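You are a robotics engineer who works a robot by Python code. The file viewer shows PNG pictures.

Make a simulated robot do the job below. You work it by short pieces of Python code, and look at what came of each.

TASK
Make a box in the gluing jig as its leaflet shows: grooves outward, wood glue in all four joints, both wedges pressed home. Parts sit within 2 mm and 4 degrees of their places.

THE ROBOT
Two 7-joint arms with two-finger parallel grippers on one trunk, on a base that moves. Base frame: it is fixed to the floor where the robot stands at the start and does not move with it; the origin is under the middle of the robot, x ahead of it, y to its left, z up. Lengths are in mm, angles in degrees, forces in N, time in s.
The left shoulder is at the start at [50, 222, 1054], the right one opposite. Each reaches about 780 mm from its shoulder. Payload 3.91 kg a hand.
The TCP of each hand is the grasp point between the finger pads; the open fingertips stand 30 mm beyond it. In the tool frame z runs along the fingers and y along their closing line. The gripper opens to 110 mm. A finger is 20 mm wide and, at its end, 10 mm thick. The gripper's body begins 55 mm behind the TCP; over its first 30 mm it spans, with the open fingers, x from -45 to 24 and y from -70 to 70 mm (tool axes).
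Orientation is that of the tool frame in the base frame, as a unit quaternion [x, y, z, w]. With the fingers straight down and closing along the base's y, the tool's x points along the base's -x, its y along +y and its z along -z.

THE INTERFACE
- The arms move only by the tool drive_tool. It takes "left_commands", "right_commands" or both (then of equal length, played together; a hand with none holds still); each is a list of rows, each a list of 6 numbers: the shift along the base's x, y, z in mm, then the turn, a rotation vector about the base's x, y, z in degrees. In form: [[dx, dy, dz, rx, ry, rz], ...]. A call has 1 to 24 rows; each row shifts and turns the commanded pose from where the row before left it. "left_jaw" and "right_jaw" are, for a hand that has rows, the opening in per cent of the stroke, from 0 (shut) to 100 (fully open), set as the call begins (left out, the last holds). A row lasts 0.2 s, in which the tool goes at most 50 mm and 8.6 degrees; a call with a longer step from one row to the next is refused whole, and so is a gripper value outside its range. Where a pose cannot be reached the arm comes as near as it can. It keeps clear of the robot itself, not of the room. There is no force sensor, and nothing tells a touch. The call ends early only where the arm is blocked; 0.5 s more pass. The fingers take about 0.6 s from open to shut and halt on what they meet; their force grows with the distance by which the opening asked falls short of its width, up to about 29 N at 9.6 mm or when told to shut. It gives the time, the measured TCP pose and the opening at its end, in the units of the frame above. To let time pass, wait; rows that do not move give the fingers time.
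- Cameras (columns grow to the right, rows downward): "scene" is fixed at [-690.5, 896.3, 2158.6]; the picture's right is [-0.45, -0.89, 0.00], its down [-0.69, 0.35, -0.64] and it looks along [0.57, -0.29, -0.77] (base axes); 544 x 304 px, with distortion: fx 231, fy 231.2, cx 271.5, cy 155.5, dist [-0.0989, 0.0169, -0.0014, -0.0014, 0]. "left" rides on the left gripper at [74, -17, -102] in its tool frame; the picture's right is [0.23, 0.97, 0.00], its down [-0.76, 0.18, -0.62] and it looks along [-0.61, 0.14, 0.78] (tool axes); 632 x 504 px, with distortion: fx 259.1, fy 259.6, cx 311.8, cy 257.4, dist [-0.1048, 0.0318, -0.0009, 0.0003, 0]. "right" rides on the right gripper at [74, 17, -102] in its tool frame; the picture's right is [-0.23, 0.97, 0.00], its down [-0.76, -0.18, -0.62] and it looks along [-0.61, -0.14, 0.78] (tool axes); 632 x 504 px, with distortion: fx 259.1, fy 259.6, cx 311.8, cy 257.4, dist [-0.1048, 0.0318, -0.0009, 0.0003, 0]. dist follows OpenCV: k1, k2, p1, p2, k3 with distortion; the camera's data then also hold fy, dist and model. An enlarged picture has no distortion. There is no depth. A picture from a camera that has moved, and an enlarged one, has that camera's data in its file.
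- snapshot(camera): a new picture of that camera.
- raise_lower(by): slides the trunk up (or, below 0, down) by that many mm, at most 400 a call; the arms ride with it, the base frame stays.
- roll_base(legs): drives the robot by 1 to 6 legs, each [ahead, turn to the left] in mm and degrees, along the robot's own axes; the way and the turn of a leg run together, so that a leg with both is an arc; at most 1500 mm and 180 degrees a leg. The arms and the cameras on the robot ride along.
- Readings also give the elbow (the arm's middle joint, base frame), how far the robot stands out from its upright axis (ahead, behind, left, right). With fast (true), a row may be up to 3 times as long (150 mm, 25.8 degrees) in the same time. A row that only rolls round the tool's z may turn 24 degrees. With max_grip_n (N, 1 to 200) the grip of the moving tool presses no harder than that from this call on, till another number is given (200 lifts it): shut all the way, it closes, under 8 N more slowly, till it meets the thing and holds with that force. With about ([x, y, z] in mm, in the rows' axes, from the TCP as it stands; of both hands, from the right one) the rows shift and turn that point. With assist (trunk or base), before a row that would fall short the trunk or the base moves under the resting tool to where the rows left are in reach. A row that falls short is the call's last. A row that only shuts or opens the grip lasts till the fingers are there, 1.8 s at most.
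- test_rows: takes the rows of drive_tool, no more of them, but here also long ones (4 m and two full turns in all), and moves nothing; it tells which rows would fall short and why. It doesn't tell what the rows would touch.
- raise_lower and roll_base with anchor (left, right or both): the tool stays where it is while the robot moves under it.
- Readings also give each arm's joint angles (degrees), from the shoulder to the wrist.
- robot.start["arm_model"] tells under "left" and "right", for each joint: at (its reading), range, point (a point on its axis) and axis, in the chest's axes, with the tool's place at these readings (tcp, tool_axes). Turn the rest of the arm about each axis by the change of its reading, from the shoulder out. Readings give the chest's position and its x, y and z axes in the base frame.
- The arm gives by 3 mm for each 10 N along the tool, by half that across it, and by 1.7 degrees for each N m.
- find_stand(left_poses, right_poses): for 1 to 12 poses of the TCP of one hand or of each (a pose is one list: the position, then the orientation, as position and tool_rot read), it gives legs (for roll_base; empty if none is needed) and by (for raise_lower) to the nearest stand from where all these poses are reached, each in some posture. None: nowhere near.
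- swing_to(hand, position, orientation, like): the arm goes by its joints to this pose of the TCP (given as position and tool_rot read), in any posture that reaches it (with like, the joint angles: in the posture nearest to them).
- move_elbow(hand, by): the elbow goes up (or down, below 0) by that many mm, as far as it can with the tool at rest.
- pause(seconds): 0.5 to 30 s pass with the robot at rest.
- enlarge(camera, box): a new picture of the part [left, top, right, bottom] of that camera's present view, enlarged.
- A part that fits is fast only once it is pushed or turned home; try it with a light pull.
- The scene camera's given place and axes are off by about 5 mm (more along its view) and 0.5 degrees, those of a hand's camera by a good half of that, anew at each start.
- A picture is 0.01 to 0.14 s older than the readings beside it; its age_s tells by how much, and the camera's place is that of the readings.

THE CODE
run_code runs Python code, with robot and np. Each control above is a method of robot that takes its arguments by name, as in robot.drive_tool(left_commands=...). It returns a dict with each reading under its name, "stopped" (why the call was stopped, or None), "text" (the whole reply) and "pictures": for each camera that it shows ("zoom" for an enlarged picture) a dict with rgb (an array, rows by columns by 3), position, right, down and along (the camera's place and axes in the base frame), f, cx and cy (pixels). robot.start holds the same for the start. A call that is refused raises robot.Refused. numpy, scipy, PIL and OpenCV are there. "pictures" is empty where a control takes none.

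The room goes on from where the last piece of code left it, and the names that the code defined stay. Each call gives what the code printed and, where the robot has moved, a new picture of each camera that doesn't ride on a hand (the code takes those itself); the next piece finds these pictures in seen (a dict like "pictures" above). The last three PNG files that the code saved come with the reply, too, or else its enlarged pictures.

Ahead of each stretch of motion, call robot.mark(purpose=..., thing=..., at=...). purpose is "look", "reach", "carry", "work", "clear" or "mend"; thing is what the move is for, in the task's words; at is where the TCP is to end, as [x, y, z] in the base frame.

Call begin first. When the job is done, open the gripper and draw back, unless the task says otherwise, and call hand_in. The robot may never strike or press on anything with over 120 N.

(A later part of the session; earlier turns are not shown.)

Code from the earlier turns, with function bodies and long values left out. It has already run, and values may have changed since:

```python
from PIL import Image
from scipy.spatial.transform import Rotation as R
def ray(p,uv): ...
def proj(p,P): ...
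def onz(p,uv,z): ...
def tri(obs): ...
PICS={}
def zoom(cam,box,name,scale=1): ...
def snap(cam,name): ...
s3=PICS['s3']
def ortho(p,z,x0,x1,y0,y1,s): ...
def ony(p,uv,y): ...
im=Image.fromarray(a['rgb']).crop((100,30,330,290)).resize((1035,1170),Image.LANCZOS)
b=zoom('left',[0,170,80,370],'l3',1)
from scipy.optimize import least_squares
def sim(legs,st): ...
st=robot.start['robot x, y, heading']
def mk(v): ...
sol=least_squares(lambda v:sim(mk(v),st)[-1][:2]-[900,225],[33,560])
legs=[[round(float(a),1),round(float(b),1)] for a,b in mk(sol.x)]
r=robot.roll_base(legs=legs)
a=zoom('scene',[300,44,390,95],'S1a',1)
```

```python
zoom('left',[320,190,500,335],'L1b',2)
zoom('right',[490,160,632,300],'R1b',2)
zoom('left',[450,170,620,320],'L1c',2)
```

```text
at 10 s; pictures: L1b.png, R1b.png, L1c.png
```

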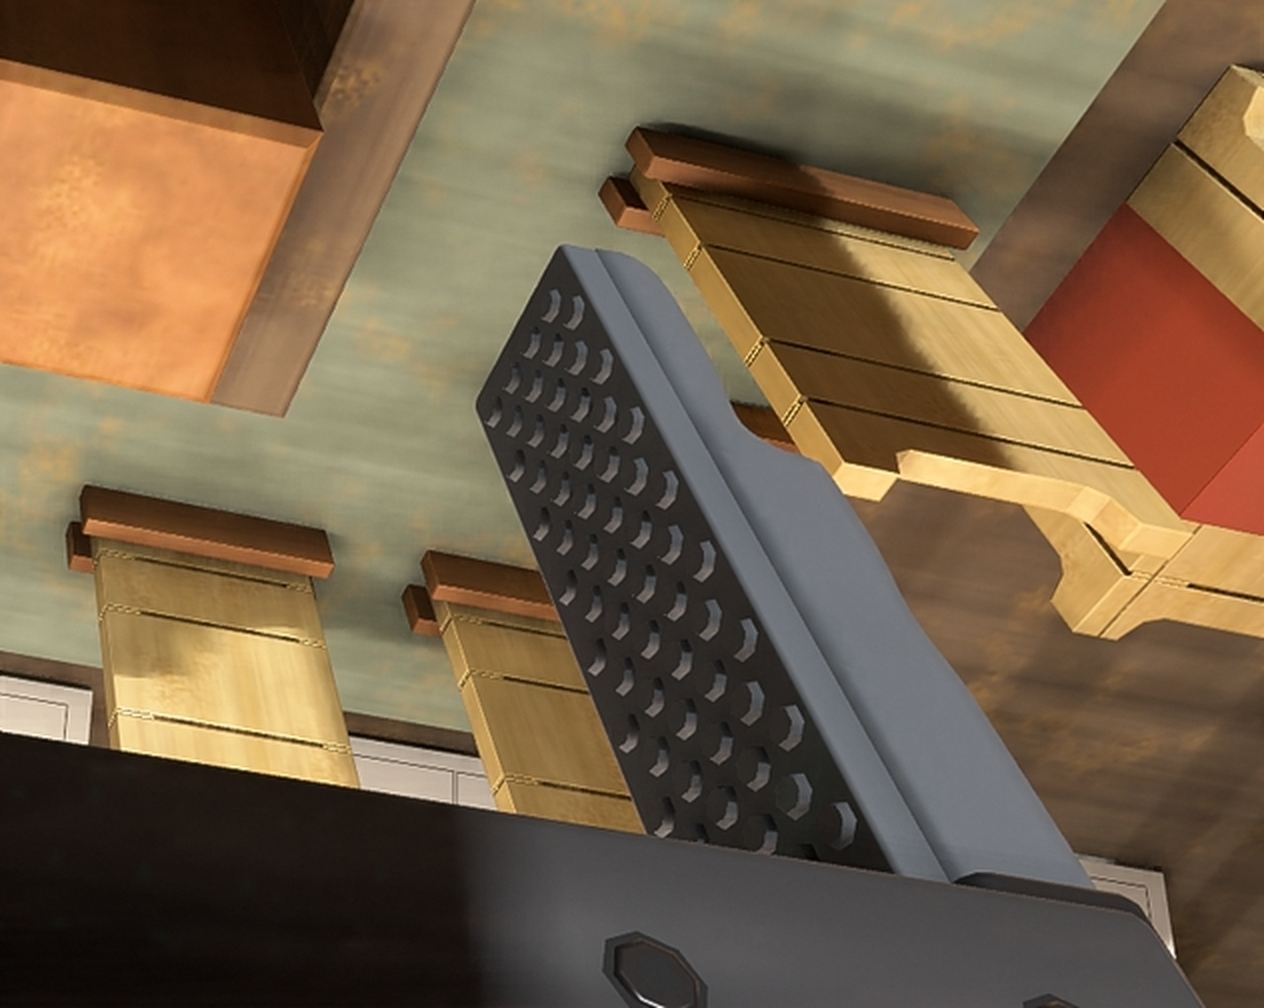

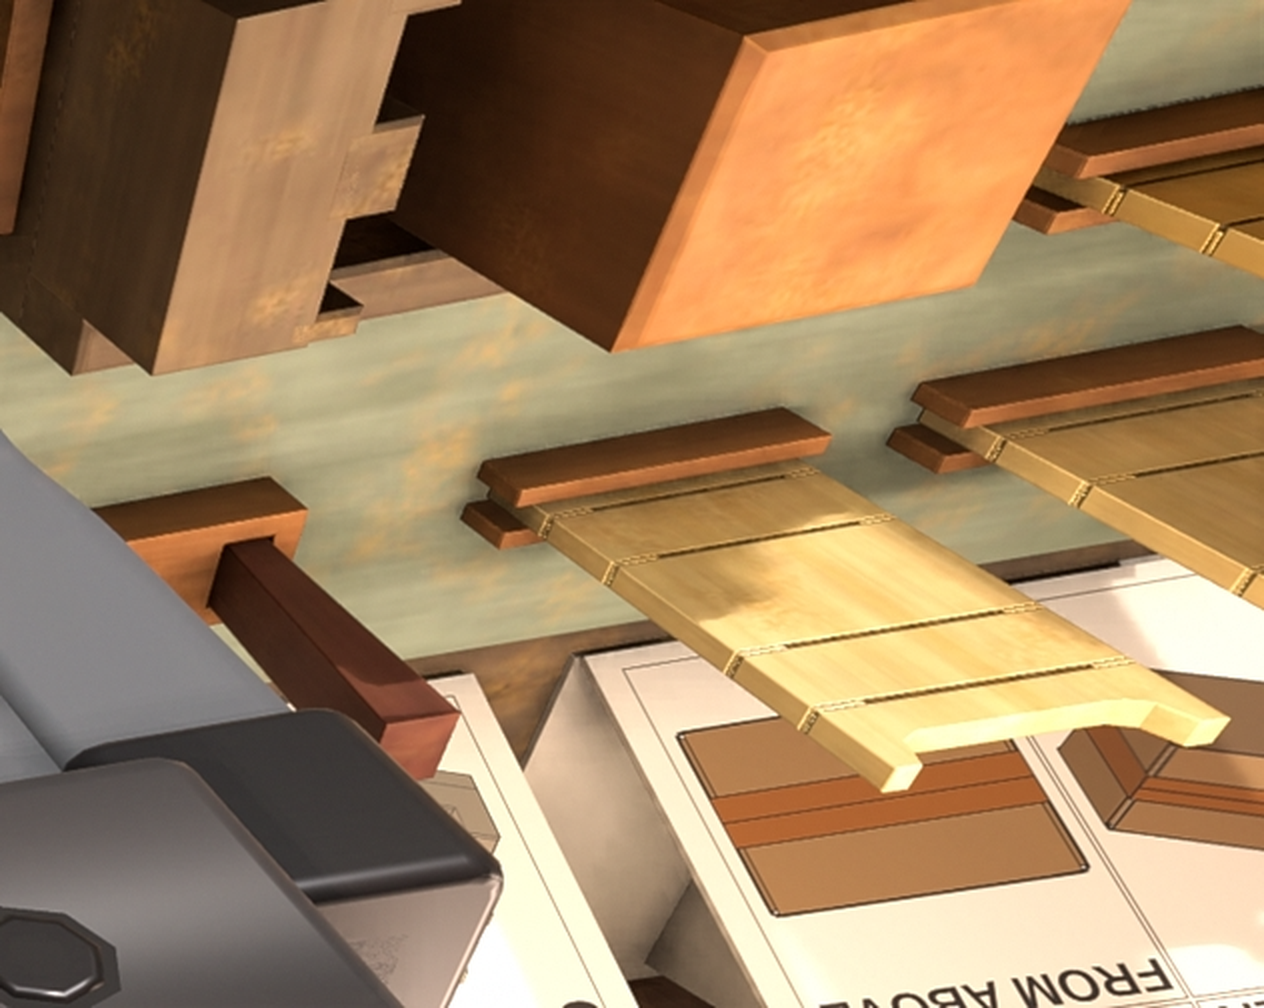

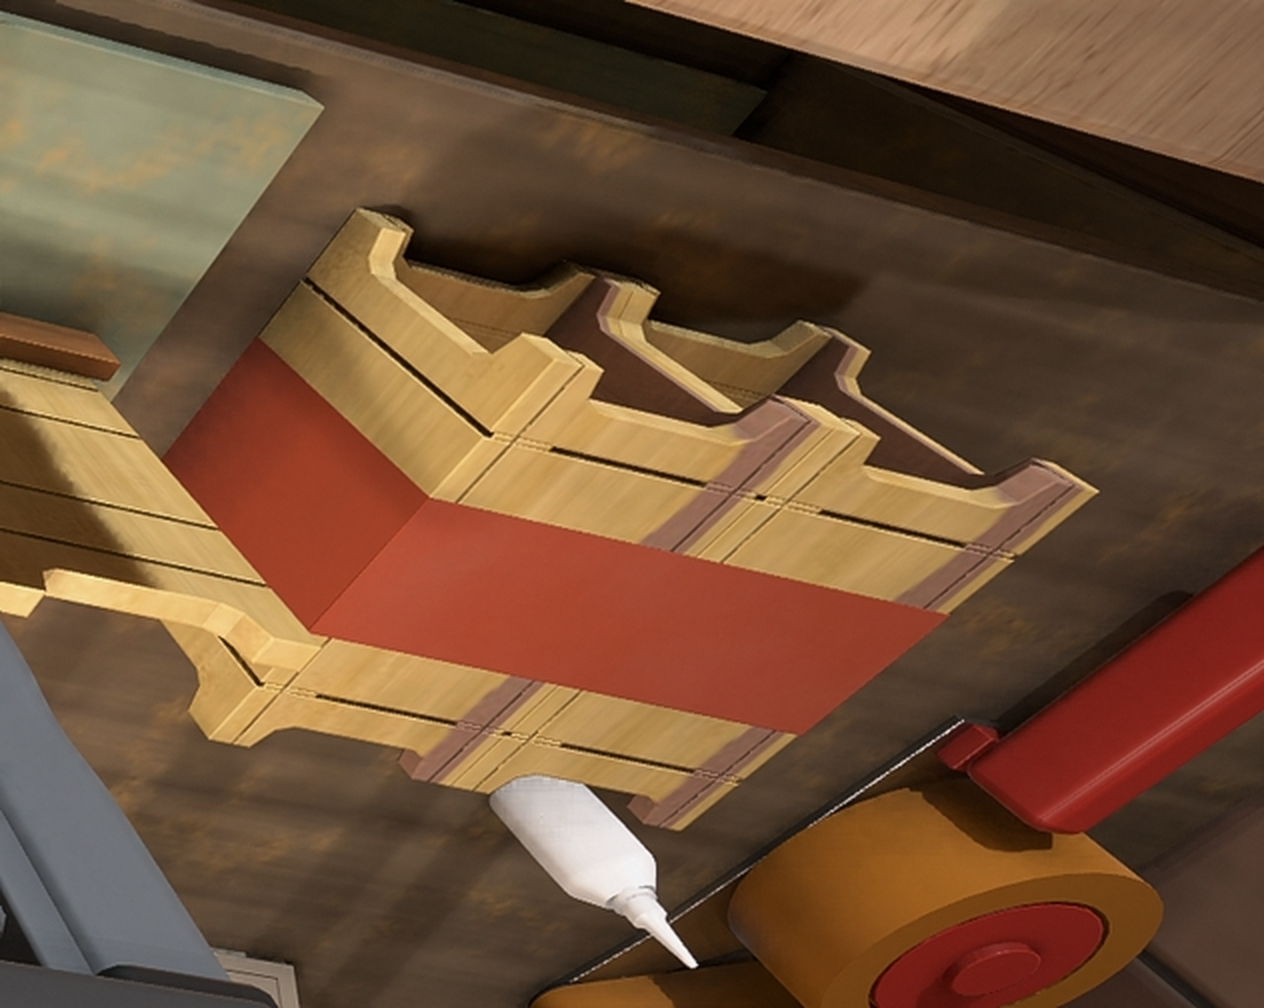

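```python
P=PICS
pts={
'core_f-':[('L1a',(541,538)),('R1a',(808,452))],
'core_f+':[('L1a',(884,615)),('R1a',(1186,376))],
'core_b-':[('L1a',(464,829)),('R1a',(683,744))],
'core_b+':[('L1a',(768,890)),('R1a',(1022,681))],
'wb_f-':[('L1a',(196,338)),('R1a',(340,437))],
'wb_b-':[('L1a',(147,708)),('R1a',(264,765))],
'wb_f+':[('L1a',(423,390)),('R1a',(557,390))],
'wb_mid_f':[('L1a',(391,534)),('R1a',(513,526))],
'wb_mid_b':[('L1a',(374,624)),('R1a',(487,613))],
'wb_b+':[('L1a',(346,745)),('R1a',(449,726))],
'fence_f+':[('L1a',(1051,455)),('R1a',(1254,161))],
'fence_f-':[('L1a',(939,428)),('R1a',(1118,190))],
'rail_f-':[('L1a',(228,205)),('R1a',(279,326))],
'rail_f+':[('L1a',(909,376)),('R1a',(992,168))],
'rail_in+':[('L1a',(881,446)),('R1a',(958,247))],
'base_f-':[('L1a',(252,150)),('R1a',(186,283))],
'base_f+':[('L1a',(975,333)),('R1a',(942,109))],
'h4_f-bot':[('L1b',(86,485)),('R1b',(484,461))],
'h4_f+bot':[('L1b',(326,531)),('R1b',(785,407))],
'h4_b+top':[('L1b',(332,577)),('R1b',(826,448))],
'h3_f-bot':[('L1b',(427,550)),('R1b',(919,383))],
'wh_f+':[('L1a',(456,915)),('R1b',(270,477))],
'b4_g3-':[('L1b',(119,711)),('R1b',(740,651))],
'b4_g3+':[('L1b',(351,747)),('R1b',(1037,605))],
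'b3_g3-':[('L1b',(506,780)),('R1b',(1251,571))],
}
X={}
for k,v in pts.items():
    X[k]=tri([(P[n],uv) for n,uv in v]);print(k,X[k])
```

```text
core_f- (array([ 934.9, -233.7, 1004.9]), [1.6, 1.6])
core_f+ (array([1005.3, -235.9, 1005.7]), [1.6, 1.6])
core_b- (array([ 932.8, -304.9, 1004.2]), [0.8, 0.8])
core_b+ (array([1001.5, -304.6, 1008.1]), [1.2, 1.2])
wb_f- (array([ 861.8, -223.6,  964.4]), [1.4, 1.4])
wb_b- (array([ 858.4, -311.7,  966.4]), [0.7, 0.7])
wb_f+ (array([ 908.8, -224.7,  965. ]), [1.4, 1.4])
wb_mid_f (array([ 907.3, -257.4,  965.4]), [1.3, 1.3])
wb_mid_b (array([ 906.9, -280.2,  965.4]), [0.8, 0.8])
wb_b+ (array([ 905.3, -312.7,  965.6]), [0.9, 0.9])
fence_f+ (array([1041.4, -211.3,  965.4]), [2.1, 2.1])
fence_f- (array([1016.3, -210.6,  964.7]), [2.1, 2.1])
rail_f- (array([ 862.5, -206.2,  931.5]), [1.4, 1.4])
rail_f+ (array([1015.2, -210.5,  936. ]), [1.9, 1.9])
rail_in+ (array([1014.1, -227.1,  936.9]), [1.7, 1.7])
base_f- (array([ 862.5, -206.2,  886.8]), [1.4, 1.4])
base_f+ (array([1041.7, -211.5,  889.4]), [1.9, 1.9])
h4_f-bot (array([1011.4, -424.9,  891.4]), [0.7, 0.7])
h4_f+bot (array([1092.8, -426.1,  893.6]), [1.1, 1.1])
h4_b+top (array([1094. , -431.9,  909.2]), [1.3, 1.3])
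h3_f-bot (array([1128. , -426.8,  894.2]), [1.2, 1.2])
wh_f+ (array([ 948.9, -414.8,  889.9]), [0.3, 0.3])
b4_g3- (array([1016.3, -430.8,  984.1]), [0.9, 0.9])
b4_g3+ (array([1085.3, -431.9,  985.1]), [0.3, 0.3])
b3_g3- (array([1133.4, -433.7,  986.4]), [1.3, 1.3])
at 10 s; pictures: none, as the robot has not moved
```

```python
AM=robot.start['arm_model']
def fk_chest(h,q,full=False):
    m=AM[h];Rm=np.eye(3);t=np.zeros(3);pts=[]
    for i in range(7):
        a=np.array(m['axis'][i],float);a/=np.linalg.norm(a);p=np.array(m['point'][i],float)
        pts.append(Rm@p+t)
        Ri=R.from_rotvec(a*np.radians(q[i]-m['at'][i])).as_matrix()
        t=Rm@(p-Ri@p)+t;Rm=Rm@Ri
    pos=Rm@np.array(m['tcp'])+t;rot=Rm@np.array(m['tool_axes']).T
    return (pos,rot,np.array(pts)) if full else (pos,rot)
def chest(r): return np.array(r['chest position']),np.array(r['chest axes']).T
def fk(h,q,ch,full=False):
    o=fk_chest(h,q,True)
    res=(ch[1]@o[0]+ch[0],ch[1]@o[1],o[2]@ch[1].T+ch[0])
    return res if full else res[:2]
for h in ('left','right'):
    p_,R_=fk(h,r[h+'_joint angles'],chest(r));print(p_.round(1),r[h+'_position'],R.from_matrix(R_).as_quat().round(3))
ST=r
zoom('left',[150,120,300,300],'L1d',2)
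zoom('right',[380,130,530,290],'R1d',2)
zoom('scene',[295,55,345,100],'S1b',2)
```

```text
[ 912.3 -167.3 1216.5] [912.6, -168.6, 1216.3] [ 0.717  0.697 -0.     0.001]
[ 590.8 -104.5 1251.8] [591.9, -105.9, 1252.0] [ 0.717  0.697 -0.001  0.002]
at 10 s; pictures: L1d.png, R1d.png, S1b.png
```

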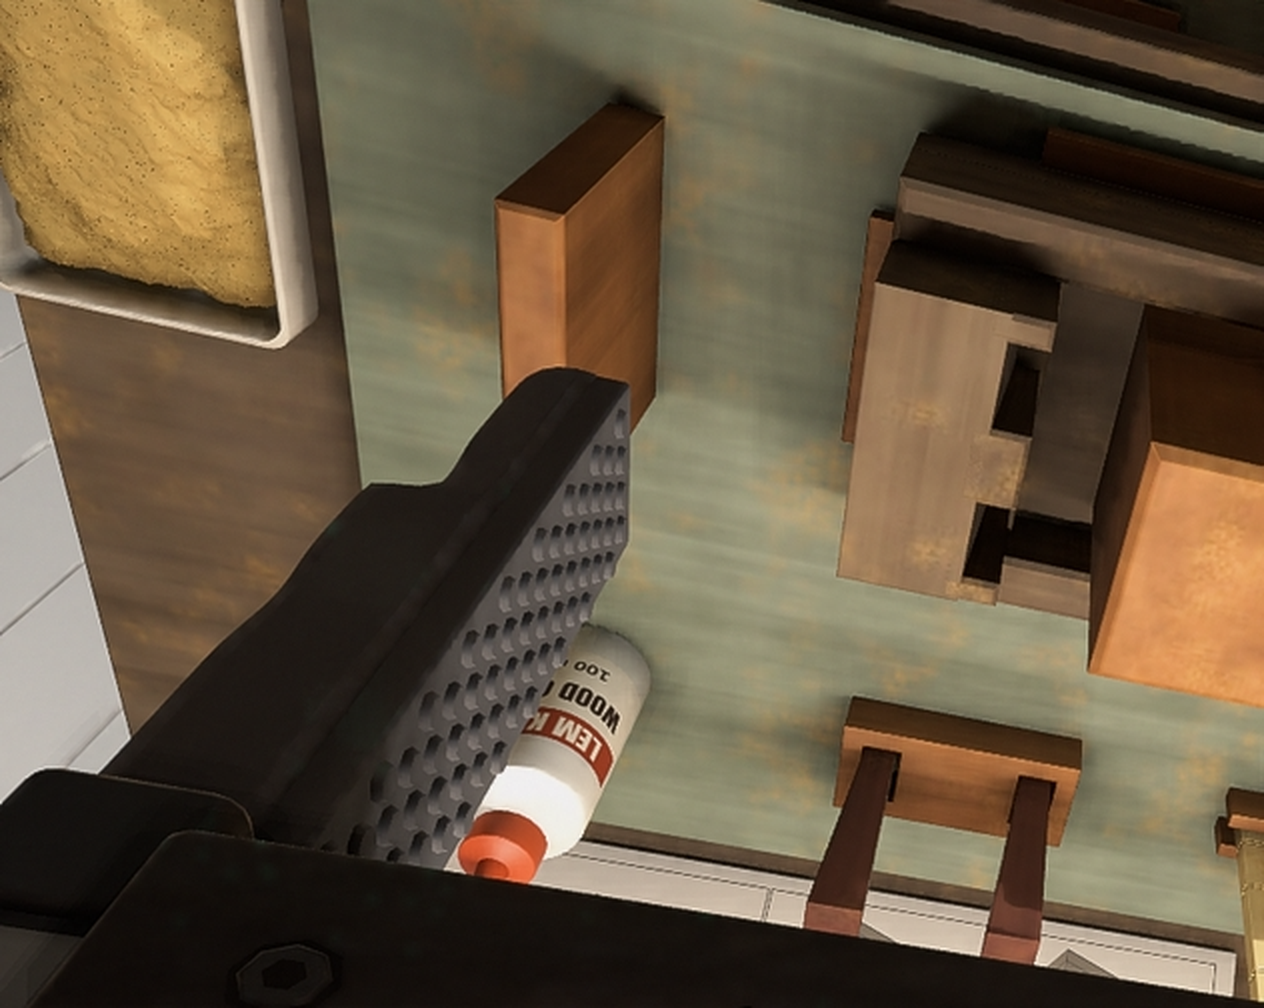

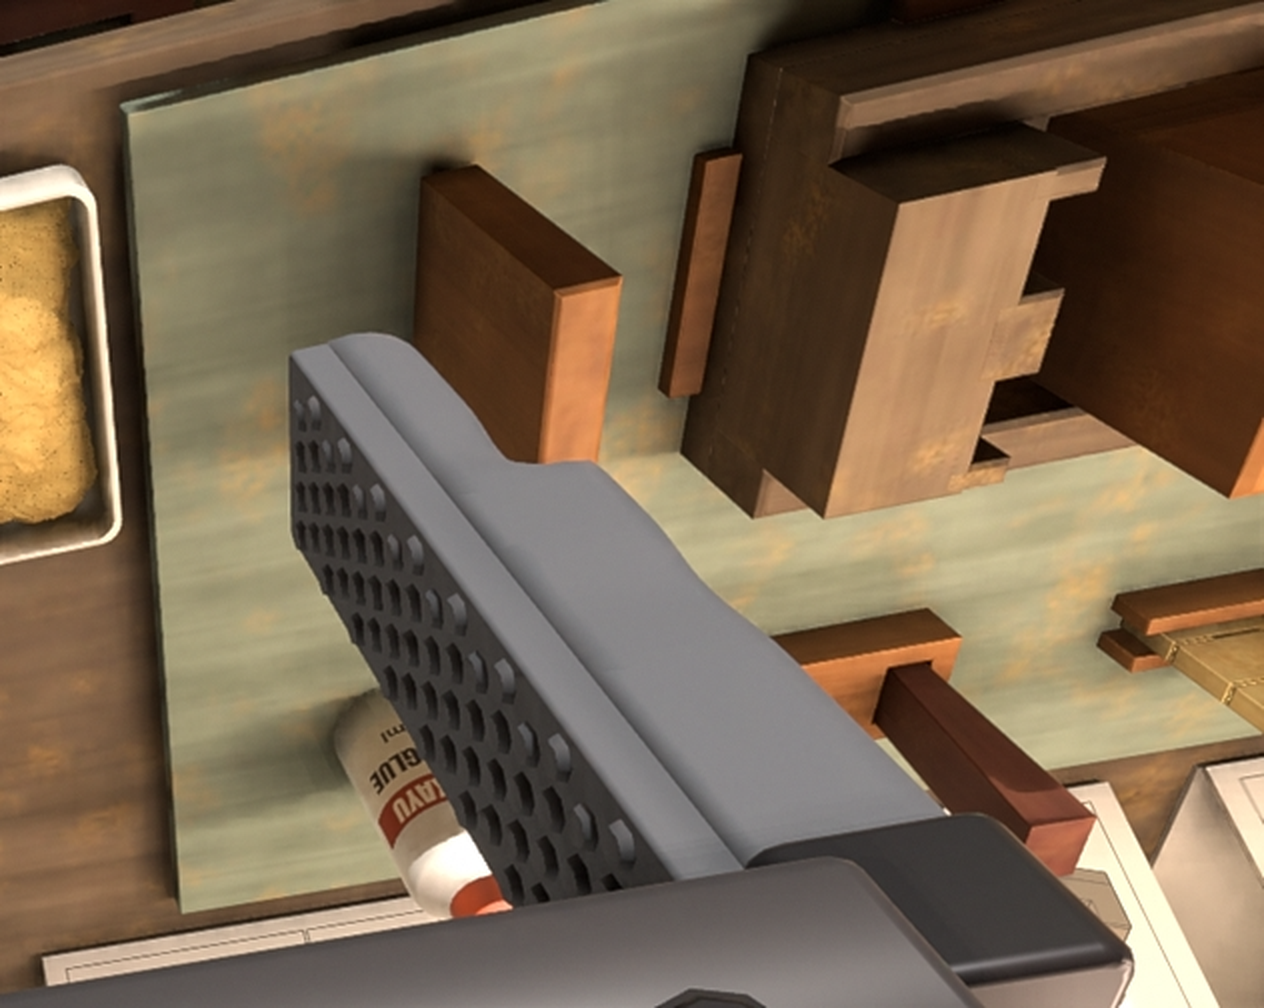

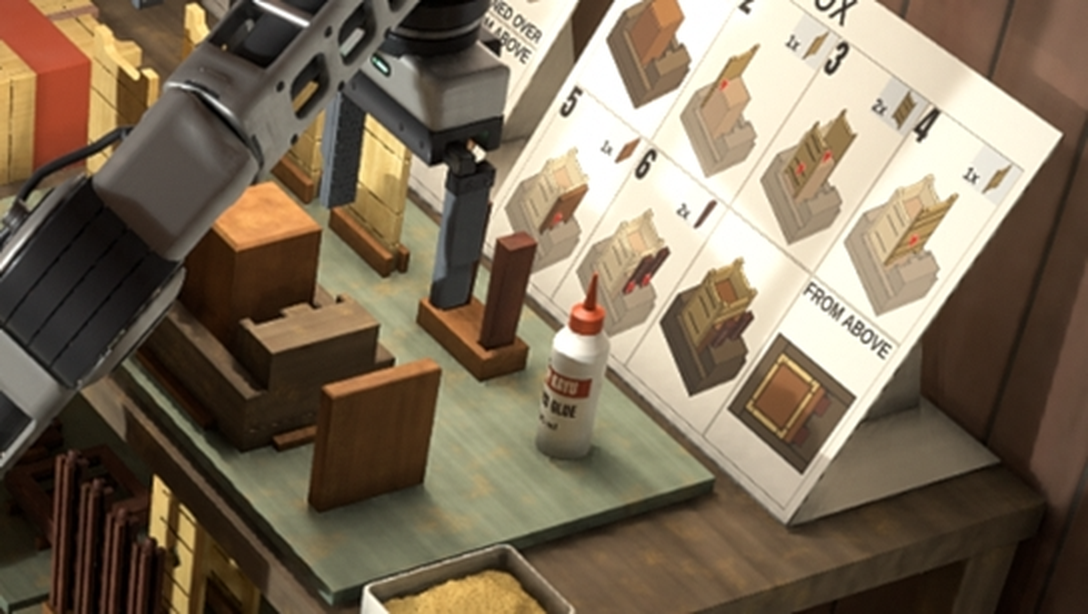

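```python
def camof(n): return {'l':'left','r':'right','s':'scene'}[n[0].lower()]
CORR={c:np.zeros(6) for c in ('left','right','scene')}
def cp(n,corr=None):
    p=PICS[n];c=(corr or CORR)[camof(n)]
    A=np.c_[p['right'],p['down'],p['along']];u,_,vt=np.linalg.svd(A);A=u@vt
    A2=A@R.from_rotvec(np.radians(c[3:])).as_matrix()
    q={k:v for k,v in p.items()};q['position']=p['position']+A@c[:3];q['right'],q['down'],q['along']=A2.T
    return q
def add(k,*obs): pts.setdefault(k,[]).extend(obs)
add('caul_f-top',('L1d',(496,199)),('R1d',(555,289)),('S1b',(329,397)))
add('caul_f+top',('L1d',(565,213)),('R1d',(622,276)),('S1b',(319,388)))
add('caul_f-bot',('L1d',(611,102)),('R1d',(421,178)),('S1b',(320,511)))
add('caul_f+bot',('L1d',(665,117)),('R1d',(476,165)),('S1b',(308,501)))
add('caul_b+bot',('L1d',(657,398)))
add('matBR',('R1d',(182,911)),('S1b',(714,480)),('l0',(86,78)),('r0',(299,503)),('s0',(749,435)))
add('matFR',('R1d',(127,113)),('S1b',(333,602)),('r0',(854,421)),('s0',(405,538)))
add('matFL',('L1c',(325,107)),('s0',(88,190)))
add('core_f-',('S1b',(240,251)),('s0',(328,233)))
add('core_b-',('S1b',(321,227)))
add('core_b+',('S1b',(274,183)),('s0',(353,169)))
add('core_f+',('s0',(279,188)))
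add('wb_f-',('S1b',(271,354)))
add('wb_b-',('S1b',(379,321)))
add('tip',('S1b',(595,275)),('l0',(85,230)),('s0',(643,252)))
add('w2top_f-',('L1d',(984,930)),('R1d',(1030,825)))
add('w2top_f+',('L1d',(1040,937)),('R1d',(1095,814)))
add('leafBR',('R1d',(42,957)),('S1b',(789,526)),('r0',(230,424)))
def ba(verbose=True):
    keys=[k for k in pts if len(pts[k])>1]
    X0=np.array([tri([(cp(n),uv) for n,uv in pts[k]])[0] for k in keys])
    cams=['left','right','scene']
    names=sorted({n for k in keys for n,_ in pts[k]})
    def res(v,det=False):
        corr={c:v[6*i:6*i+6] for i,c in enumerate(cams)};Xs=v[18:].reshape(-1,3)
        C={n:cp(n,corr) for n in names};out=[];lab=[]
        for k,x in zip(keys,Xs):
            for n,uv in pts[k]:
                c=C[n];d=np.linalg.norm(x-c['position'])
                e=(proj(c,x)-uv)/c['f']*((x-c['position'])@c['along'])
                s=1.6 if camof(n)=='scene' else np.hypot(0.3,d*0.0012)
                out+=list(e/s);lab.append((k,n,np.hypot(*e).round(1)))
        for c in cams:
            sp,sr=(6,.5) if c=='scene' else (2,.25)
            out+=list(corr[c][:3]/sp)+list(corr[c][3:]/sr)
        if det:return lab
        D=dict(zip(keys,Xs))
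        for f in CONS: out+=list(np.atleast_1d(f(D)))
        return np.array(out)
    v0=np.r_[np.concatenate([CORR[c] for c in cams]),X0.ravel()]
    s=least_squares(res,v0,loss='soft_l1',x_scale='jac')
    for i,c in enumerate(cams):CORR[c]=s.x[6*i:6*i+6]
    X.clear();X.update(dict(zip(keys,s.x[18:].reshape(-1,3))))
    lab=res(s.x,True)
    if verbose:
        for c in cams:print(c,CORR[c].round(2))
        for k in keys:print(k,X[k].round(1),[(n,float(e)) for kk,n,e in lab if kk==k])
def same(ks,ax=2,s=0.3): return lambda D:[(D[k][ax]-D[ks[0]][ax])/s for k in ks[1:]]
CONS=[same(['core_f-','core_f+','core_b-','core_b+']),same(['matBR','matFR','matFL','base_f-','base_f+','h4_f-bot','h4_f+bot','h3_f-bot','wh_f+','caul_f-bot','caul_f+bot'],2,0.7),same(['wb_f-','wb_b-','wb_f+']),same(['fence_f+','fence_f-']),same(['rail_f-','rail_f+'])]
ba()
```

```text
left [ 0.31 -0.86 -3.96 -0.01 -0.   -0.11]
right [ 3.04 -0.49  0.42  0.06 -0.24  0.19]
scene [ 5.76  1.8   2.   -0.05  0.51  0.18]
core_f- [ 934.7 -233.4 1005.2] [('L1a', 0.1), ('R1a', 0.7), ('S1b', 2.5), ('s0', 5.1)]
core_f+ [1005.8 -235.9 1005.1] [('L1a', 0.1), ('R1a', 0.1), ('s0', 0.4)]
core_b- [ 932.4 -304.2 1005.1] [('L1a', 0.3), ('R1a', 0.6), ('S1b', 1.5)]
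core_b+ [1003.4 -306.4 1005.2] [('L1a', 0.3), ('R1a', 0.7), ('S1b', 1.4), ('s0', 1.2)]
wb_f- [ 861.  -221.8  967.4] [('L1a', 0.2), ('R1a', 0.3), ('S1b', 0.9)]
wb_b- [ 857.9 -310.6  967.4] [('L1a', 0.2), ('R1a', 0.1), ('S1b', 2.6)]
wb_f+ [ 907.9 -223.3  967.3] [('L1a', 0.2), ('R1a', 0.3)]
wb_mid_f [ 906.7 -256.4  966.7] [('L1a', 0.1), ('R1a', 0.1)]
wb_mid_b [ 906.4 -279.3  966.3] [('L1a', 0.2), ('R1a', 0.3)]
wb_b+ [ 904.8 -312.   966.2] [('L1a', 0.0), ('R1a', 0.1)]
fence_f+ [1041.9 -211.2  965.1] [('L1a', 0.1), ('R1a', 0.1)]
fence_f- [1016.3 -210.2  965.1] [('L1a', 0.2), ('R1a', 0.3)]
rail_f- [ 861.6 -204.4  935.4] [('L1a', 0.2), ('R1a', 0.4)]
rail_f+ [1015.6 -210.2  935.5] [('L1a', 0.3), ('R1a', 0.4)]
rail_in+ [1014.2 -226.7  936.9] [('L1a', 0.1), ('R1a', 0.2)]
base_f- [ 861.9 -204.6  889.4] [('L1a', 0.3), ('R1a', 0.3)]
base_f+ [1041.9 -211.1  889.3] [('L1a', 0.2), ('R1a', 0.3)]
h4_f-bot [1012.3 -426.6  889.2] [('L1b', 0.1), ('R1b', 0.2)]
h4_f+bot [1095.7 -429.7  889.2] [('L1b', 0.1), ('R1b', 0.1)]
h4_b+top [1097.5 -436.2  904.4] [('L1b', 0.2), ('R1b', 0.3)]
h3_f-bot [1131.9 -431.   889.2] [('L1b', 0.1), ('R1b', 0.2)]
wh_f+ [ 948.8 -415.   889.2] [('L1a', 0.3), ('R1b', 0.5)]
b4_g3- [1018.2 -434.1  981.1] [('L1b', 0.3), ('R1b', 0.5)]
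b4_g3+ [1089.4 -436.9  980.3] [('L1b', 0.3), ('R1b', 0.5)]
b3_g3- [1139.8 -440.8  980.1] [('L1b', 0.3), ('R1b', 0.7)]
caul_f-top [ 773.2 -214.3  983.5] [('L1d', 0.2), ('R1d', 0.4), ('S1b', 3.3)]
caul_f+top [ 788.7 -214.8  983. ] [('L1d', 0.2), ('R1d', 0.4), ('S1b', 1.7)]
caul_f-bot [ 773.  -214.8  889.5] [('L1d', 0.5), ('R1d', 0.3), ('S1b', 3.4)]
caul_f+bot [ 788.4 -215.4  889.5] [('L1d', 0.2), ('R1d', 0.1), ('S1b', 2.0)]
matBR [ 679.8 -493.3  889.2] [('R1d', 0.3), ('S1b', 0.4), ('l0', 0.2), ('r0', 0.3), ('s0', 0.6)]
matFR [ 691.3 -174.5  888.8] [('R1d', 0.2), ('S1b', 5.3), ('r0', 0.3), ('s0', 2.9)]
matFL [1252.7 -195.8  889.2] [('L1c', 0.1), ('s0', 0.9)]
tip [ 756.  -411.  1033.1] [('S1b', 0.2), ('l0', 0.1), ('s0', 0.4)]
w2top_f- [ 918.9 -420.4  995. ] [('L1d', 0.1), ('R1d', 0.2)]
w2top_f+ [ 937.9 -421.6  993.7] [('L1d', 0.3), ('R1d', 0.6)]
leafBR [ 620.3 -514.7  880. ] [('R1d', 0.3), ('S1b', 2.0), ('r0', 0.2)]
at 10 s; pictures: none, as the robot has not moved
```

```python
TH=np.radians(-2.07)
def setjig(o,th):
    global O,RJ,U,V,TH
    TH=th;O=np.array([o[0],o[1],0.]);RJ=R.from_rotvec([0,0,th]).as_matrix();U=RJ[:,0];V=RJ[:,1]
setjig(np.mean([X[k] for k in ['core_f-','core_f+','core_b-','core_b+']],0),TH)
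def J(p): return ((np.array(p)-O)@RJ)
def W(p): return np.array(p,float)@RJ.T+O
def hit(n,uv,ax,val):
    c=cp(n);d=ray(c,uv)@RJ;o=J(c['position']);return (o+d*(val-o[ax])/d[ax]).round(1)
for k in X: print(k,J(X[k]).round(1))
v4=J(X['b4_g3-'])[1]
print('B4',[hit('R1b',uv,1,v4) for uv in [(893,766),(922,762),(1197,722),(1229,718),(905,738),(1140,700),(1160,704)]])
zt=hit('R1b',(893,766),1,v4)[2]
print([hit('R1b',uv,2,zt) for uv in [(883,793),(911,788),(1186,746),(1217,741)]])
print('B1 top',[hit('L1b',uv,2,zt) for uv in [(843,462),(897,470),(880,500),(832,494),(1136,525),(1191,533),(1168,561),(1118,554)]])
zg=J(X['b4_g3-'])[2]
print('B1 g3',[hit('L1b',uv,2,zg) for uv in [(764,339),(1085,408),(749,365)]])
print('B1 holder',[hit('L1b',uv,2,889.2) for uv in [(637,126),(953,197)]],[hit('L1b',uv,2,904.4) for uv in [(655,155),(978,229),(967,249),(643,178)]])
print('B2 holder',[hit('R1b',uv,2,889.2) for uv in [(1060,128),(1050,150)]],[hit('R1b',uv,2,904.4) for uv in [(1088,150),(1078,178)]])
s0=PICS['s0']
print('scene tops',[hit('s0',uv,2,zt) for uv in [(203,29),(248,69),(283,9),(333,49),(410,29),(438,57)]])
```

```text
core_f- [ -35.7   35.3 1005.2]
core_f+ [  35.5   35.4 1005.1]
core_b- [ -35.4  -35.5 1005.1]
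core_b+ [  35.6  -35.2 1005.2]
wb_f- [-109.8   44.3  967.4]
wb_b- [-109.6  -44.6  967.4]
wb_f+ [-62.8  44.4 967.3]
wb_mid_f [-62.8  11.3 966.7]
wb_mid_b [-62.3 -11.5 966.3]
wb_b+ [-62.7 -44.4 966.2]
fence_f+ [ 70.7  61.4 965.1]
fence_f- [ 45.1  61.4 965.1]
rail_f- [-109.8   61.7  935.4]
rail_f+ [ 44.4  61.4 935.5]
rail_in+ [ 43.5  44.9 936.9]
base_f- [-109.4   61.4  889.4]
base_f+ [ 70.7  61.4 889.3]
h4_f-bot [  48.9 -155.   889.2]
h4_f+bot [ 132.4 -155.   889.2]
h4_b+top [ 134.3 -161.5  904.4]
h3_f-bot [ 168.5 -155.   889.2]
wh_f+ [ -15.  -145.7  889.2]
b4_g3- [  55.  -162.3  981.1]
b4_g3+ [ 126.3 -162.4  980.3]
b3_g3- [ 176.8 -164.5  980.1]
caul_f-top [-197.8   48.6  983.5]
caul_f+top [-182.2   48.6  983. ]
caul_f-bot [-198.    48.1  889.5]
caul_f+bot [-182.5   48.   889.5]
matBR [-281.  -233.6  889.2]
matFR [-281.1   85.4  888.8]
matFL [280.8  84.4 889.2]
tip [-207.9 -148.7 1033.1]
w2top_f- [ -44.7 -152.1  995. ]
w2top_f+ [ -25.7 -152.6  993.7]
leafBR [-339.7 -257.2  880. ]
B4 [array([  54.6, -162.3, 1028.1]), array([  60.9, -162.3, 1028.3]), array([ 119.9, -162.3, 1028.8]), array([ 126.4, -162.3, 1029. ]), array([  63.9, -162.3, 1019.7]), array([ 116.2, -162.3, 1019.1]), array([ 118.6, -162.3, 1021.3])]
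[array([  56.4, -172. , 1028.1]), array([  62.5, -171.7, 1028.1]), array([ 122.7, -171.4, 1028.1]), array([ 129.2, -171.3, 1028.1])]
B1 top [array([ 167.7,   -3.1, 1028.1]), array([ 180.5,   -2.3, 1028.1]), array([ 181.7,  -10.8, 1028.1]), array([ 170.3,  -11.8, 1028.1]), array([ 242.1,   -3.8, 1028.1]), array([ 255.8,   -2.9, 1028.1]), array([ 256.4,  -11.5, 1028.1]), array([ 243.8,  -12.3, 1028.1])]
B1 g3 [array([167.7,  -2.5, 981.1]), array([256. ,  -2.5, 981.1]), array([168.1, -10.3, 981.1])]
B1 holder [array([161.8,   5.5, 889.2]), array([261. ,   6.3, 889.2])] [array([162.3,   4.7, 904.4]), array([261.9,   4.9, 904.4]), array([262.8,  -1.6, 904.4]), array([162.6,  -2.5, 904.4])]
B2 holder [array([168.4, -74.9, 889.2]), array([169. , -81.3, 889.2])] [array([161.5, -73.6, 904.4]), array([163. , -81.9, 904.4])]
scene tops [array([ 254.9,   -9.2, 1028.1]), array([ 178. ,  -11.5, 1028.1]), array([ 257. ,  -89. , 1028.1]), array([ 177.5,  -93.5, 1028.1]), array([ 179.9, -171. , 1028.1]), array([ 128. , -167.7, 1028.1])]
at 10 s; pictures: none, as the robot has not moved
```

```python
print('floor',hit('L1a',(372,627),1,-44.6),hit('L1a',(466,640),1,-44.6),hit('R1a',(216,299),1,61.4),hit('R1a',(146,676),0,-109.6))
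zs=878
c=hit('S1b',(1045,501),2,zs);print('shelf back right',c, 'front right',hit('r0',(872,232),2,zs))
for vw in (c[1],c[1]-10,c[1]-20):
    b=hit('s1',(899,127),1,vw);f=hit('s1',(428,232),2,b[2]);print(vw,b,f,hit('s1',(427,257),1,f[1]),hit('s1',(808,384),1,vw),hit('s1',(130,25),2,b[2]))
print('leaflet top',[hit('S1b',(1062,133),0,u) for u in (-339.7,)])
print('bottle',hit('S1b',(537,440),2,895),hit('S1b',(591,446),2,895))
zoom('scene',[225,10,325,110],'S1c',2)
zoom('scene',[240,70,330,180],'S1d',2)
```

```text
floor [-60.  -44.6 905.3] [-34.4 -44.6 901.3] [-110.    61.4  906.2] [-109.6  -47.8  904.7]
shelf back right [-392.1 -447.8  878. ] front right [-393.1   95.1  878. ]
-447.8 [-393.2 -447.8 1425.6] [-389.9  -51.6 1425.6] [-394.2  -51.6 1411.3] [-392.5 -447.8 1242.8] [ -14.8  -55.2 1425.6]
-457.8 [-384.7 -457.8 1420.9] [-381.4  -59.  1420.9] [-385.8  -59.  1406.6] [-384.  -457.8 1236.9] [  -4.   -62.6 1420.9]
-467.8 [-376.2 -467.8 1416.2] [-373.   -66.4 1416.2] [-377.4  -66.4 1401.8] [-375.6 -467.8 1231. ] [   6.9  -70.  1416.2]
leaflet top [array([-339.7, -405. , 1143.3])]
bottle [-191.9 -139.2  895. ] [-215.  -170.8  895. ]
at 10 s; pictures: S1c.png, S1d.png
```

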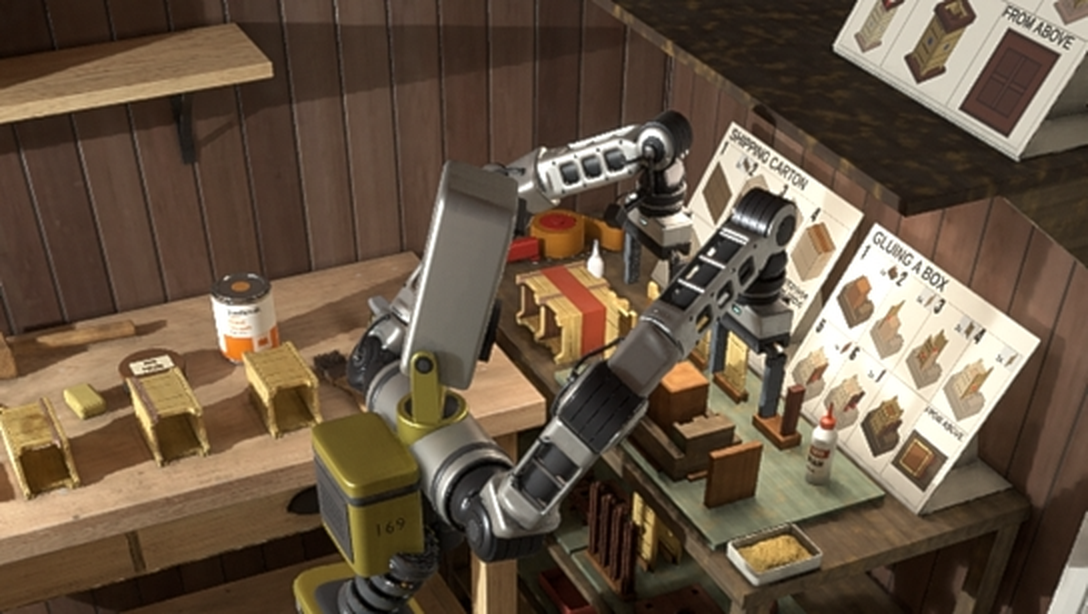

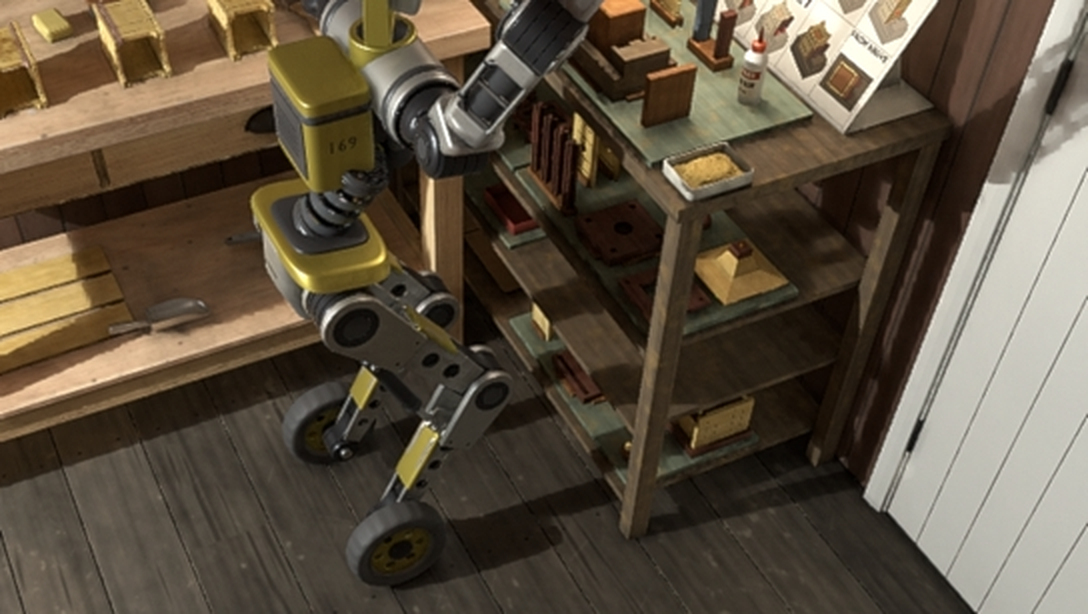

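```python
Z=np.array([0,0,1.])
def down(psi):
    a=np.radians(psi);x=np.array([np.cos(a),np.sin(a),0]);return np.c_[x,np.cross(-Z,x),-Z]
def frame(z,x=None,y=None):
    z=np.array(z,float);z/=np.linalg.norm(z)
    if x is not None:
        x=np.array(x,float);x=x-z*(x@z);x/=np.linalg.norm(x);y=np.cross(z,x)
    else:
        y=np.array(y,float);y=y-z*(y@z);y/=np.linalg.norm(y);x=np.cross(y,z)
    return np.c_[x,y,z]
def dirv(az,el): # az: degrees from +u toward +v ; el: pitch down
    a,e=np.radians([az,el]);return np.array([np.cos(a)*np.cos(e),np.sin(a)*np.cos(e),-np.sin(e)])
def ik(h,p,Rm,ch,q0,wc=0.02):
    rg=np.array(AM[h]['range'],float);mid=rg.mean(1);half=(rg[:,1]-rg[:,0])/2
    def f(q):
        pp,rr=fk(h,q,ch)
        return np.r_[pp-p,R.from_matrix(rr@Rm.T).as_rotvec()*300,wc*30*((q-mid)/half)**3,0.002*(q-q0)]
    s=least_squares(f,np.clip(q0,rg[:,0]+.01,rg[:,1]-.01),bounds=(rg[:,0],rg[:,1]),max_nfev=60)
    return s.x,np.linalg.norm(s.fun[:6]),np.min(np.minimum(s.x-rg[:,0],rg[:,1]-s.x))
def chain(h,poses,ch,q0,show=True,n=6):
    q=np.array(q0,float);p0,R0=fk(h,q,ch);worst=99
    for name,p,Rm in poses:
        p=W(p);Rm=RJ@Rm;rv=R.from_matrix(Rm@R0.T).as_rotvec();em=0;mm=99
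        for t in np.linspace(0,1,n+1)[1:]:
            q,e,m=ik(h,p0+(p-p0)*t,R.from_rotvec(rv*t).as_matrix()@R0,ch,q);em=max(em,e);mm=min(mm,m)
        pt=fk(h,q,ch,True)[2]
        if show:print(f'{name:8s}',q.round(),'err %.1f marg %.0f/%.0f'%(em,mm,m),'elb',J(pt[3]).round(),'wr',J(pt[5]).round())
        p0,R0=p,Rm
    return q
def stand(dy,by):
    c,A=chest(ST);return (c+A[:,0]*dy+[0,0,by],A)
GL=frame(dirv(-135,0),y=-Z)
Lp=[('G1',(212,-7,1027),down(180)),('glue',(-20,110,1110),GL),('A',(40,0,1120),down(90)),('Ain',(40,0,1043),down(90)),
('G4',(90,-167,1027),down(180)),('mid',(70,-120,1115),down(90)),('Nb',(0,-45,1110),down(0)),('mid',(70,-120,1115),down(90)),('G3',(212,-168,1027),down(180)),('Nf',(0,40,1110),down(180)),('G2',(212,-87,1027),down(180)),('glue',(-20,110,1110),GL),('mid',(-40,50,1130),down(180)),('B',(-42,0,1120),down(270))]
for dy,by in [(90,150)]:
    print(dy,by);chain('left',Lp,stand(dy,by),ST['left_joint angles'])
def pose7(p,Rm): return list(map(float,W(p)))+list(map(float,R.from_matrix(RJ@Rm).as_quat()))
try: print(robot.find_stand(left_poses=[pose7(p,m) for n,p,m in Lp[:12]])['text'])
except Exception as e: print(e)
print(robot.test_rows(left_commands=[[100,0,-100,0,0,45]])) 
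```

```text
90 150
G1       [ 99.  62. -99. 107. -86.  88. -46.] err 0.0 marg 11/27 elb [ 399.  213. 1226.] wr [ 212.   -7. 1217.]
glue     [ -18.   11.  -13.  144. -125.   40. -128.] err 66.8 marg 0/0 elb [193. 436. 919.] wr [ 114.  199. 1064.]
A        [ 115.   34. -101.  104.  -69.   89. -114.] err 51.0 marg 0/26 elb [ 297.  132. 1309.] wr [  40.   -0. 1310.]
Ain      [ 104.   35. -102.  107.  -80.   83. -111.] err 0.0 marg 27/32 elb [ 301.  119. 1263.] wr [  40.   -0. 1233.]
G4       [  96.   21. -101.   56.  -80.   86.  -56.] err 0.0 marg 29/29 elb [ 234.   83. 1232.] wr [  90. -167. 1217.]
mid      [ 109.   25. -102.   71.  -73.   92. -137.] err 0.0 marg 23/23 elb [ 254.  102. 1289.] wr [  70. -120. 1305.]
Nb       [  88.   22.  -70.  108.  -90.  111. -172.] err 108.9 marg 0/0 elb [ 237.   82. 1203.] wr [ -32.   44. 1300.]
mid      [ 109.   25. -102.   71.  -73.   92. -137.] err 69.1 marg 0/23 elb [ 254.  102. 1289.] wr [  70. -120. 1305.]
G3       [  96.   34. -100.   55.  -82.   87.  -70.] err 0.0 marg 24/28 elb [ 294.  109. 1227.] wr [ 212. -168. 1217.]
Nf       [ 116.   30. -101.  110.  -68.   85.  -13.] err 0.0 marg 28/30 elb [ 276.  124. 1319.] wr [   0.   40. 1300.]
G2       [  99.   50. -100.   85.  -84.   87.  -55.] err 0.0 marg 28/28 elb [ 359.  161. 1232.] wr [ 212.  -87. 1217.]
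glue     [ -18.   11.  -13.  144. -125.   40. -128.] err 56.5 marg 0/0 elb [193. 436. 919.] wr [ 114.  199. 1064.]
mid      [ 119.   23. -100.  107.  -64.   85.  -10.] err 77.0 marg 0/30 elb [ 240.  117. 1338.] wr [ -40.   50. 1320.]
B        [ 116.   20. -102.   96.  -66.   85.   72.] err 0.0 marg 30/30 elb [ 226.  106. 1327.] wr [ -42.    0. 1310.]
legs: [[0.0, -63.4], [167.7, 0.0], [0.0, 3.4]]
by: 0.0
{'stopped': None, 'text': 'every row is in reach', 'every row is in reach': '', 'pictures': {}}
at 10 s; pictures: scene
```

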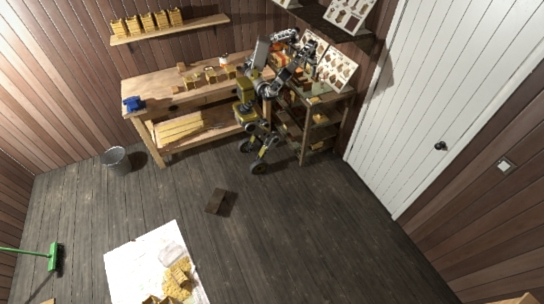

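```python
for az in (-135,-160):
  GL=frame(dirv(az,0),y=-Z)
  Lp=[('G1',(212,-7,1027),down(180)),('up',(190,-7,1160),down(180)),('glue',(-60,-30,1140),GL),('A',(40,0,1120),down(90)),
('G4',(90,-167,1027),down(180)),('mid',(70,-120,1115),down(270)),('Nb',(0,-45,1110),down(0)),('mid',(70,-120,1115),down(270)),('G3',(212,-168,1027),down(180))]
  print(az);chain('left',Lp,stand(80,150),ST['left_joint angles'])
for az in (-45,-70):
  GB=frame(dirv(-40,12),x=Z)
  Rp=[('pre',(-300,-70,990),GB),('GB',(-208,-149,950),GB),('up',(-220,-120,1150),GB)]
  zz=dirv(az,22)
  for sg in (1,-1):
    side=frame(zz,x=sg*np.cross(Z,zz))
    print(az,sg);chain('right',Rp+[('side',(-160,-80,1210),side),('inv',(-120,-80,1215),frame(zz,x=-Z))],stand(80,150),ST['right_joint angles'])
```

```text
-135
G1       [ 99.  61. -99. 105. -86.  88. -47.] err 0.0 marg 11/27 elb [ 394.  217. 1227.] wr [ 212.   -7. 1217.]
up       [ 122.   54. -105.   99.  -70.   98.  -46.] err 0.0 marg 17/17 elb [ 372.  212. 1302.] wr [ 190.   -7. 1350.]
glue     [  20.   15.  -25.  129. -147.   47.  -90.] err 0.0 marg 10/15 elb [213. 258. 939.] wr [  74.  104. 1140.]
A        [ 115.   34. -101.  101.  -70.   89. -115.] err 0.0 marg 15/26 elb [ 293.  139. 1308.] wr [  40.   -0. 1310.]
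G4       [  96.   19. -100.   51.  -81.   87.  -59.] err 0.0 marg 27/28 elb [ 223.   89. 1229.] wr [  90. -167. 1217.]
mid      [ 110.   23. -105.   67.  -71.   91.   41.] err 0.0 marg 24/24 elb [ 245.  109. 1294.] wr [  70. -120. 1305.]
Nb       [ 117.   21. -110.   86.  -64.   83.  149.] err 0.0 marg 23/23 elb [ 236.  120. 1327.] wr [  -0.  -45. 1300.]
mid      [ 110.   23. -105.   67.  -71.   91.   41.] err 0.0 marg 24/24 elb [ 245.  109. 1293.] wr [  70. -120. 1305.]
G3       [ 95.  31. -99.  50. -82.  88. -72.] err 0.0 marg 25/27 elb [ 282.  112. 1225.] wr [ 212. -168. 1217.]
-160
G1       [ 99.  61. -99. 105. -86.  88. -47.] err 0.0 marg 11/27 elb [ 394.  217. 1227.] wr [ 212.   -7. 1217.]
up       [ 122.   54. -105.   99.  -70.   98.  -46.] err 0.0 marg 17/17 elb [ 372.  212. 1302.] wr [ 190.   -7. 1350.]
glue     [  50.   45.  -54.  115.  -73.   20. -128.] err 0.0 marg 19/29 elb [ 345.  201. 1071.] wr [ 119.   35. 1140.]
A        [ 115.   34. -101.  101.  -70.   89. -115.] err 0.0 marg 26/26 elb [ 293.  139. 1309.] wr [  40.   -0. 1310.]
G4       [  96.   19. -100.   51.  -81.   87.  -59.] err 0.0 marg 27/28 elb [ 223.   89. 1229.] wr [  90. -167. 1217.]
mid      [ 110.   23. -105.   67.  -71.   91.   41.] err 0.0 marg 24/24 elb [ 245.  109. 1294.] wr [  70. -120. 1305.]
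Nb       [ 117.   21. -110.   86.  -64.   83.  149.] err 0.0 marg 23/23 elb [ 236.  120. 1327.] wr [  -0.  -45. 1300.]
mid      [ 110.   23. -105.   67.  -71.   91.   41.] err 0.0 marg 24/24 elb [ 245.  109. 1293.] wr [  70. -120. 1305.]
G3       [ 95.  31. -99.  50. -82.  88. -72.] err 0.0 marg 25/27 elb [ 282.  112. 1225.] wr [ 212. -168. 1217.]
-45 1
pre      [ -66.  127.   17.  104.   80.   43. -171.] err 0.0 marg 0/0 elb [-533.  194. 1262.] wr [-442.   49. 1029.]
GB       [ -66.  147.   19.   99.   99.   41. -172.] err 63.3 marg 0/0 elb [-457.  133. 1290.] wr [-366.   -4. 1053.]
up       [ -56.  126.   43.  108.   73.   12. -151.] err 35.4 marg 0/10 elb [-532.  207. 1297.] wr [-3.620e+02 -1.000e+00  1.189e+03]
side     [ -31.  144.   32.  118.  -25.   -7. -116.] err 0.0 marg 3/3 elb [-468.  229. 1406.] wr [-285.   45. 1281.]
inv      [ -33.  147.   36.  114.  -57.   -4. -172.] err 24.4 marg 0/0 elb [-453.  218. 1410.] wr [-266.   31. 1293.]
-45 -1
pre      [ -66.  127.   17.  104.   80.   43. -171.] err 0.0 marg 0/0 elb [-533.  194. 1262.] wr [-442.   49. 1029.]
GB       [ -66.  147.   19.   99.   99.   41. -172.] err 63.3 marg 0/0 elb [-457.  133. 1290.] wr [-366.   -4. 1053.]
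up       [ -56.  126.   43.  108.   73.   12. -151.] err 35.4 marg 0/10 elb [-532.  207. 1297.] wr [-3.620e+02 -1.000e+00  1.189e+03]
side     [-29. 147.  29. 118. 134.   9. -93.] err 0.0 marg 0/0 elb [-455.  233. 1419.] wr [-285.   45. 1281.]
inv      [-34. 147.  37. 116. 164.   9. -33.] err 12.7 marg 0/0 elb [-453.  214. 1407.] wr [-257.   42. 1282.]
-70 1
pre      [ -66.  127.   17.  104.   80.   43. -171.] err 0.0 marg 0/0 elb [-533.  194. 1262.] wr [-442.   49. 1029.]
GB       [ -66.  147.   19.   99.   99.   41. -172.] err 63.3 marg 0/0 elb [-457.  133. 1290.] wr [-366.   -4. 1053.]
up       [ -56.  126.   43.  108.   73.   12. -151.] err 35.4 marg 0/10 elb [-532.  207. 1297.] wr [-3.620e+02 -1.000e+00  1.189e+03]
side     [ -37.  146.   47.  125.   38.  -42. -164.] err 0.0 marg 1/1 elb [-454.  206. 1400.] wr [-220.   86. 1281.]
inv      [ -24.  147.   26.  116.  -44.   -4. -172.] err 119.1 marg 0/0 elb [-456.  253. 1430.] wr [-298.   43. 1310.]
-70 -1
pre      [ -66.  127.   17.  104.   80.   43. -171.] err 0.0 marg 0/0 elb [-533.  194. 1262.] wr [-442.   49. 1029.]
GB       [ -66.  147.   19.   99.   99.   41. -172.] err 63.3 marg 0/0 elb [-457.  133. 1290.] wr [-366.   -4. 1053.]
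up       [ -56.  126.   43.  108.   73.   12. -151.] err 35.4 marg 0/10 elb [-532.  207. 1297.] wr [-3.620e+02 -1.000e+00  1.189e+03]
side     [ -26.  147.   22.  125.  164.   25. -115.] err 76.7 marg 0/0 elb [-457.  245. 1425.] wr [-298.   72. 1256.]
inv      [-30. 147.  27. 124. 164.  26. -26.] err 99.9 marg 0/0 elb [-455.  228. 1416.] wr [-281.   66. 1252.]
at 10 s; pictures: none, as the robot has not moved
```

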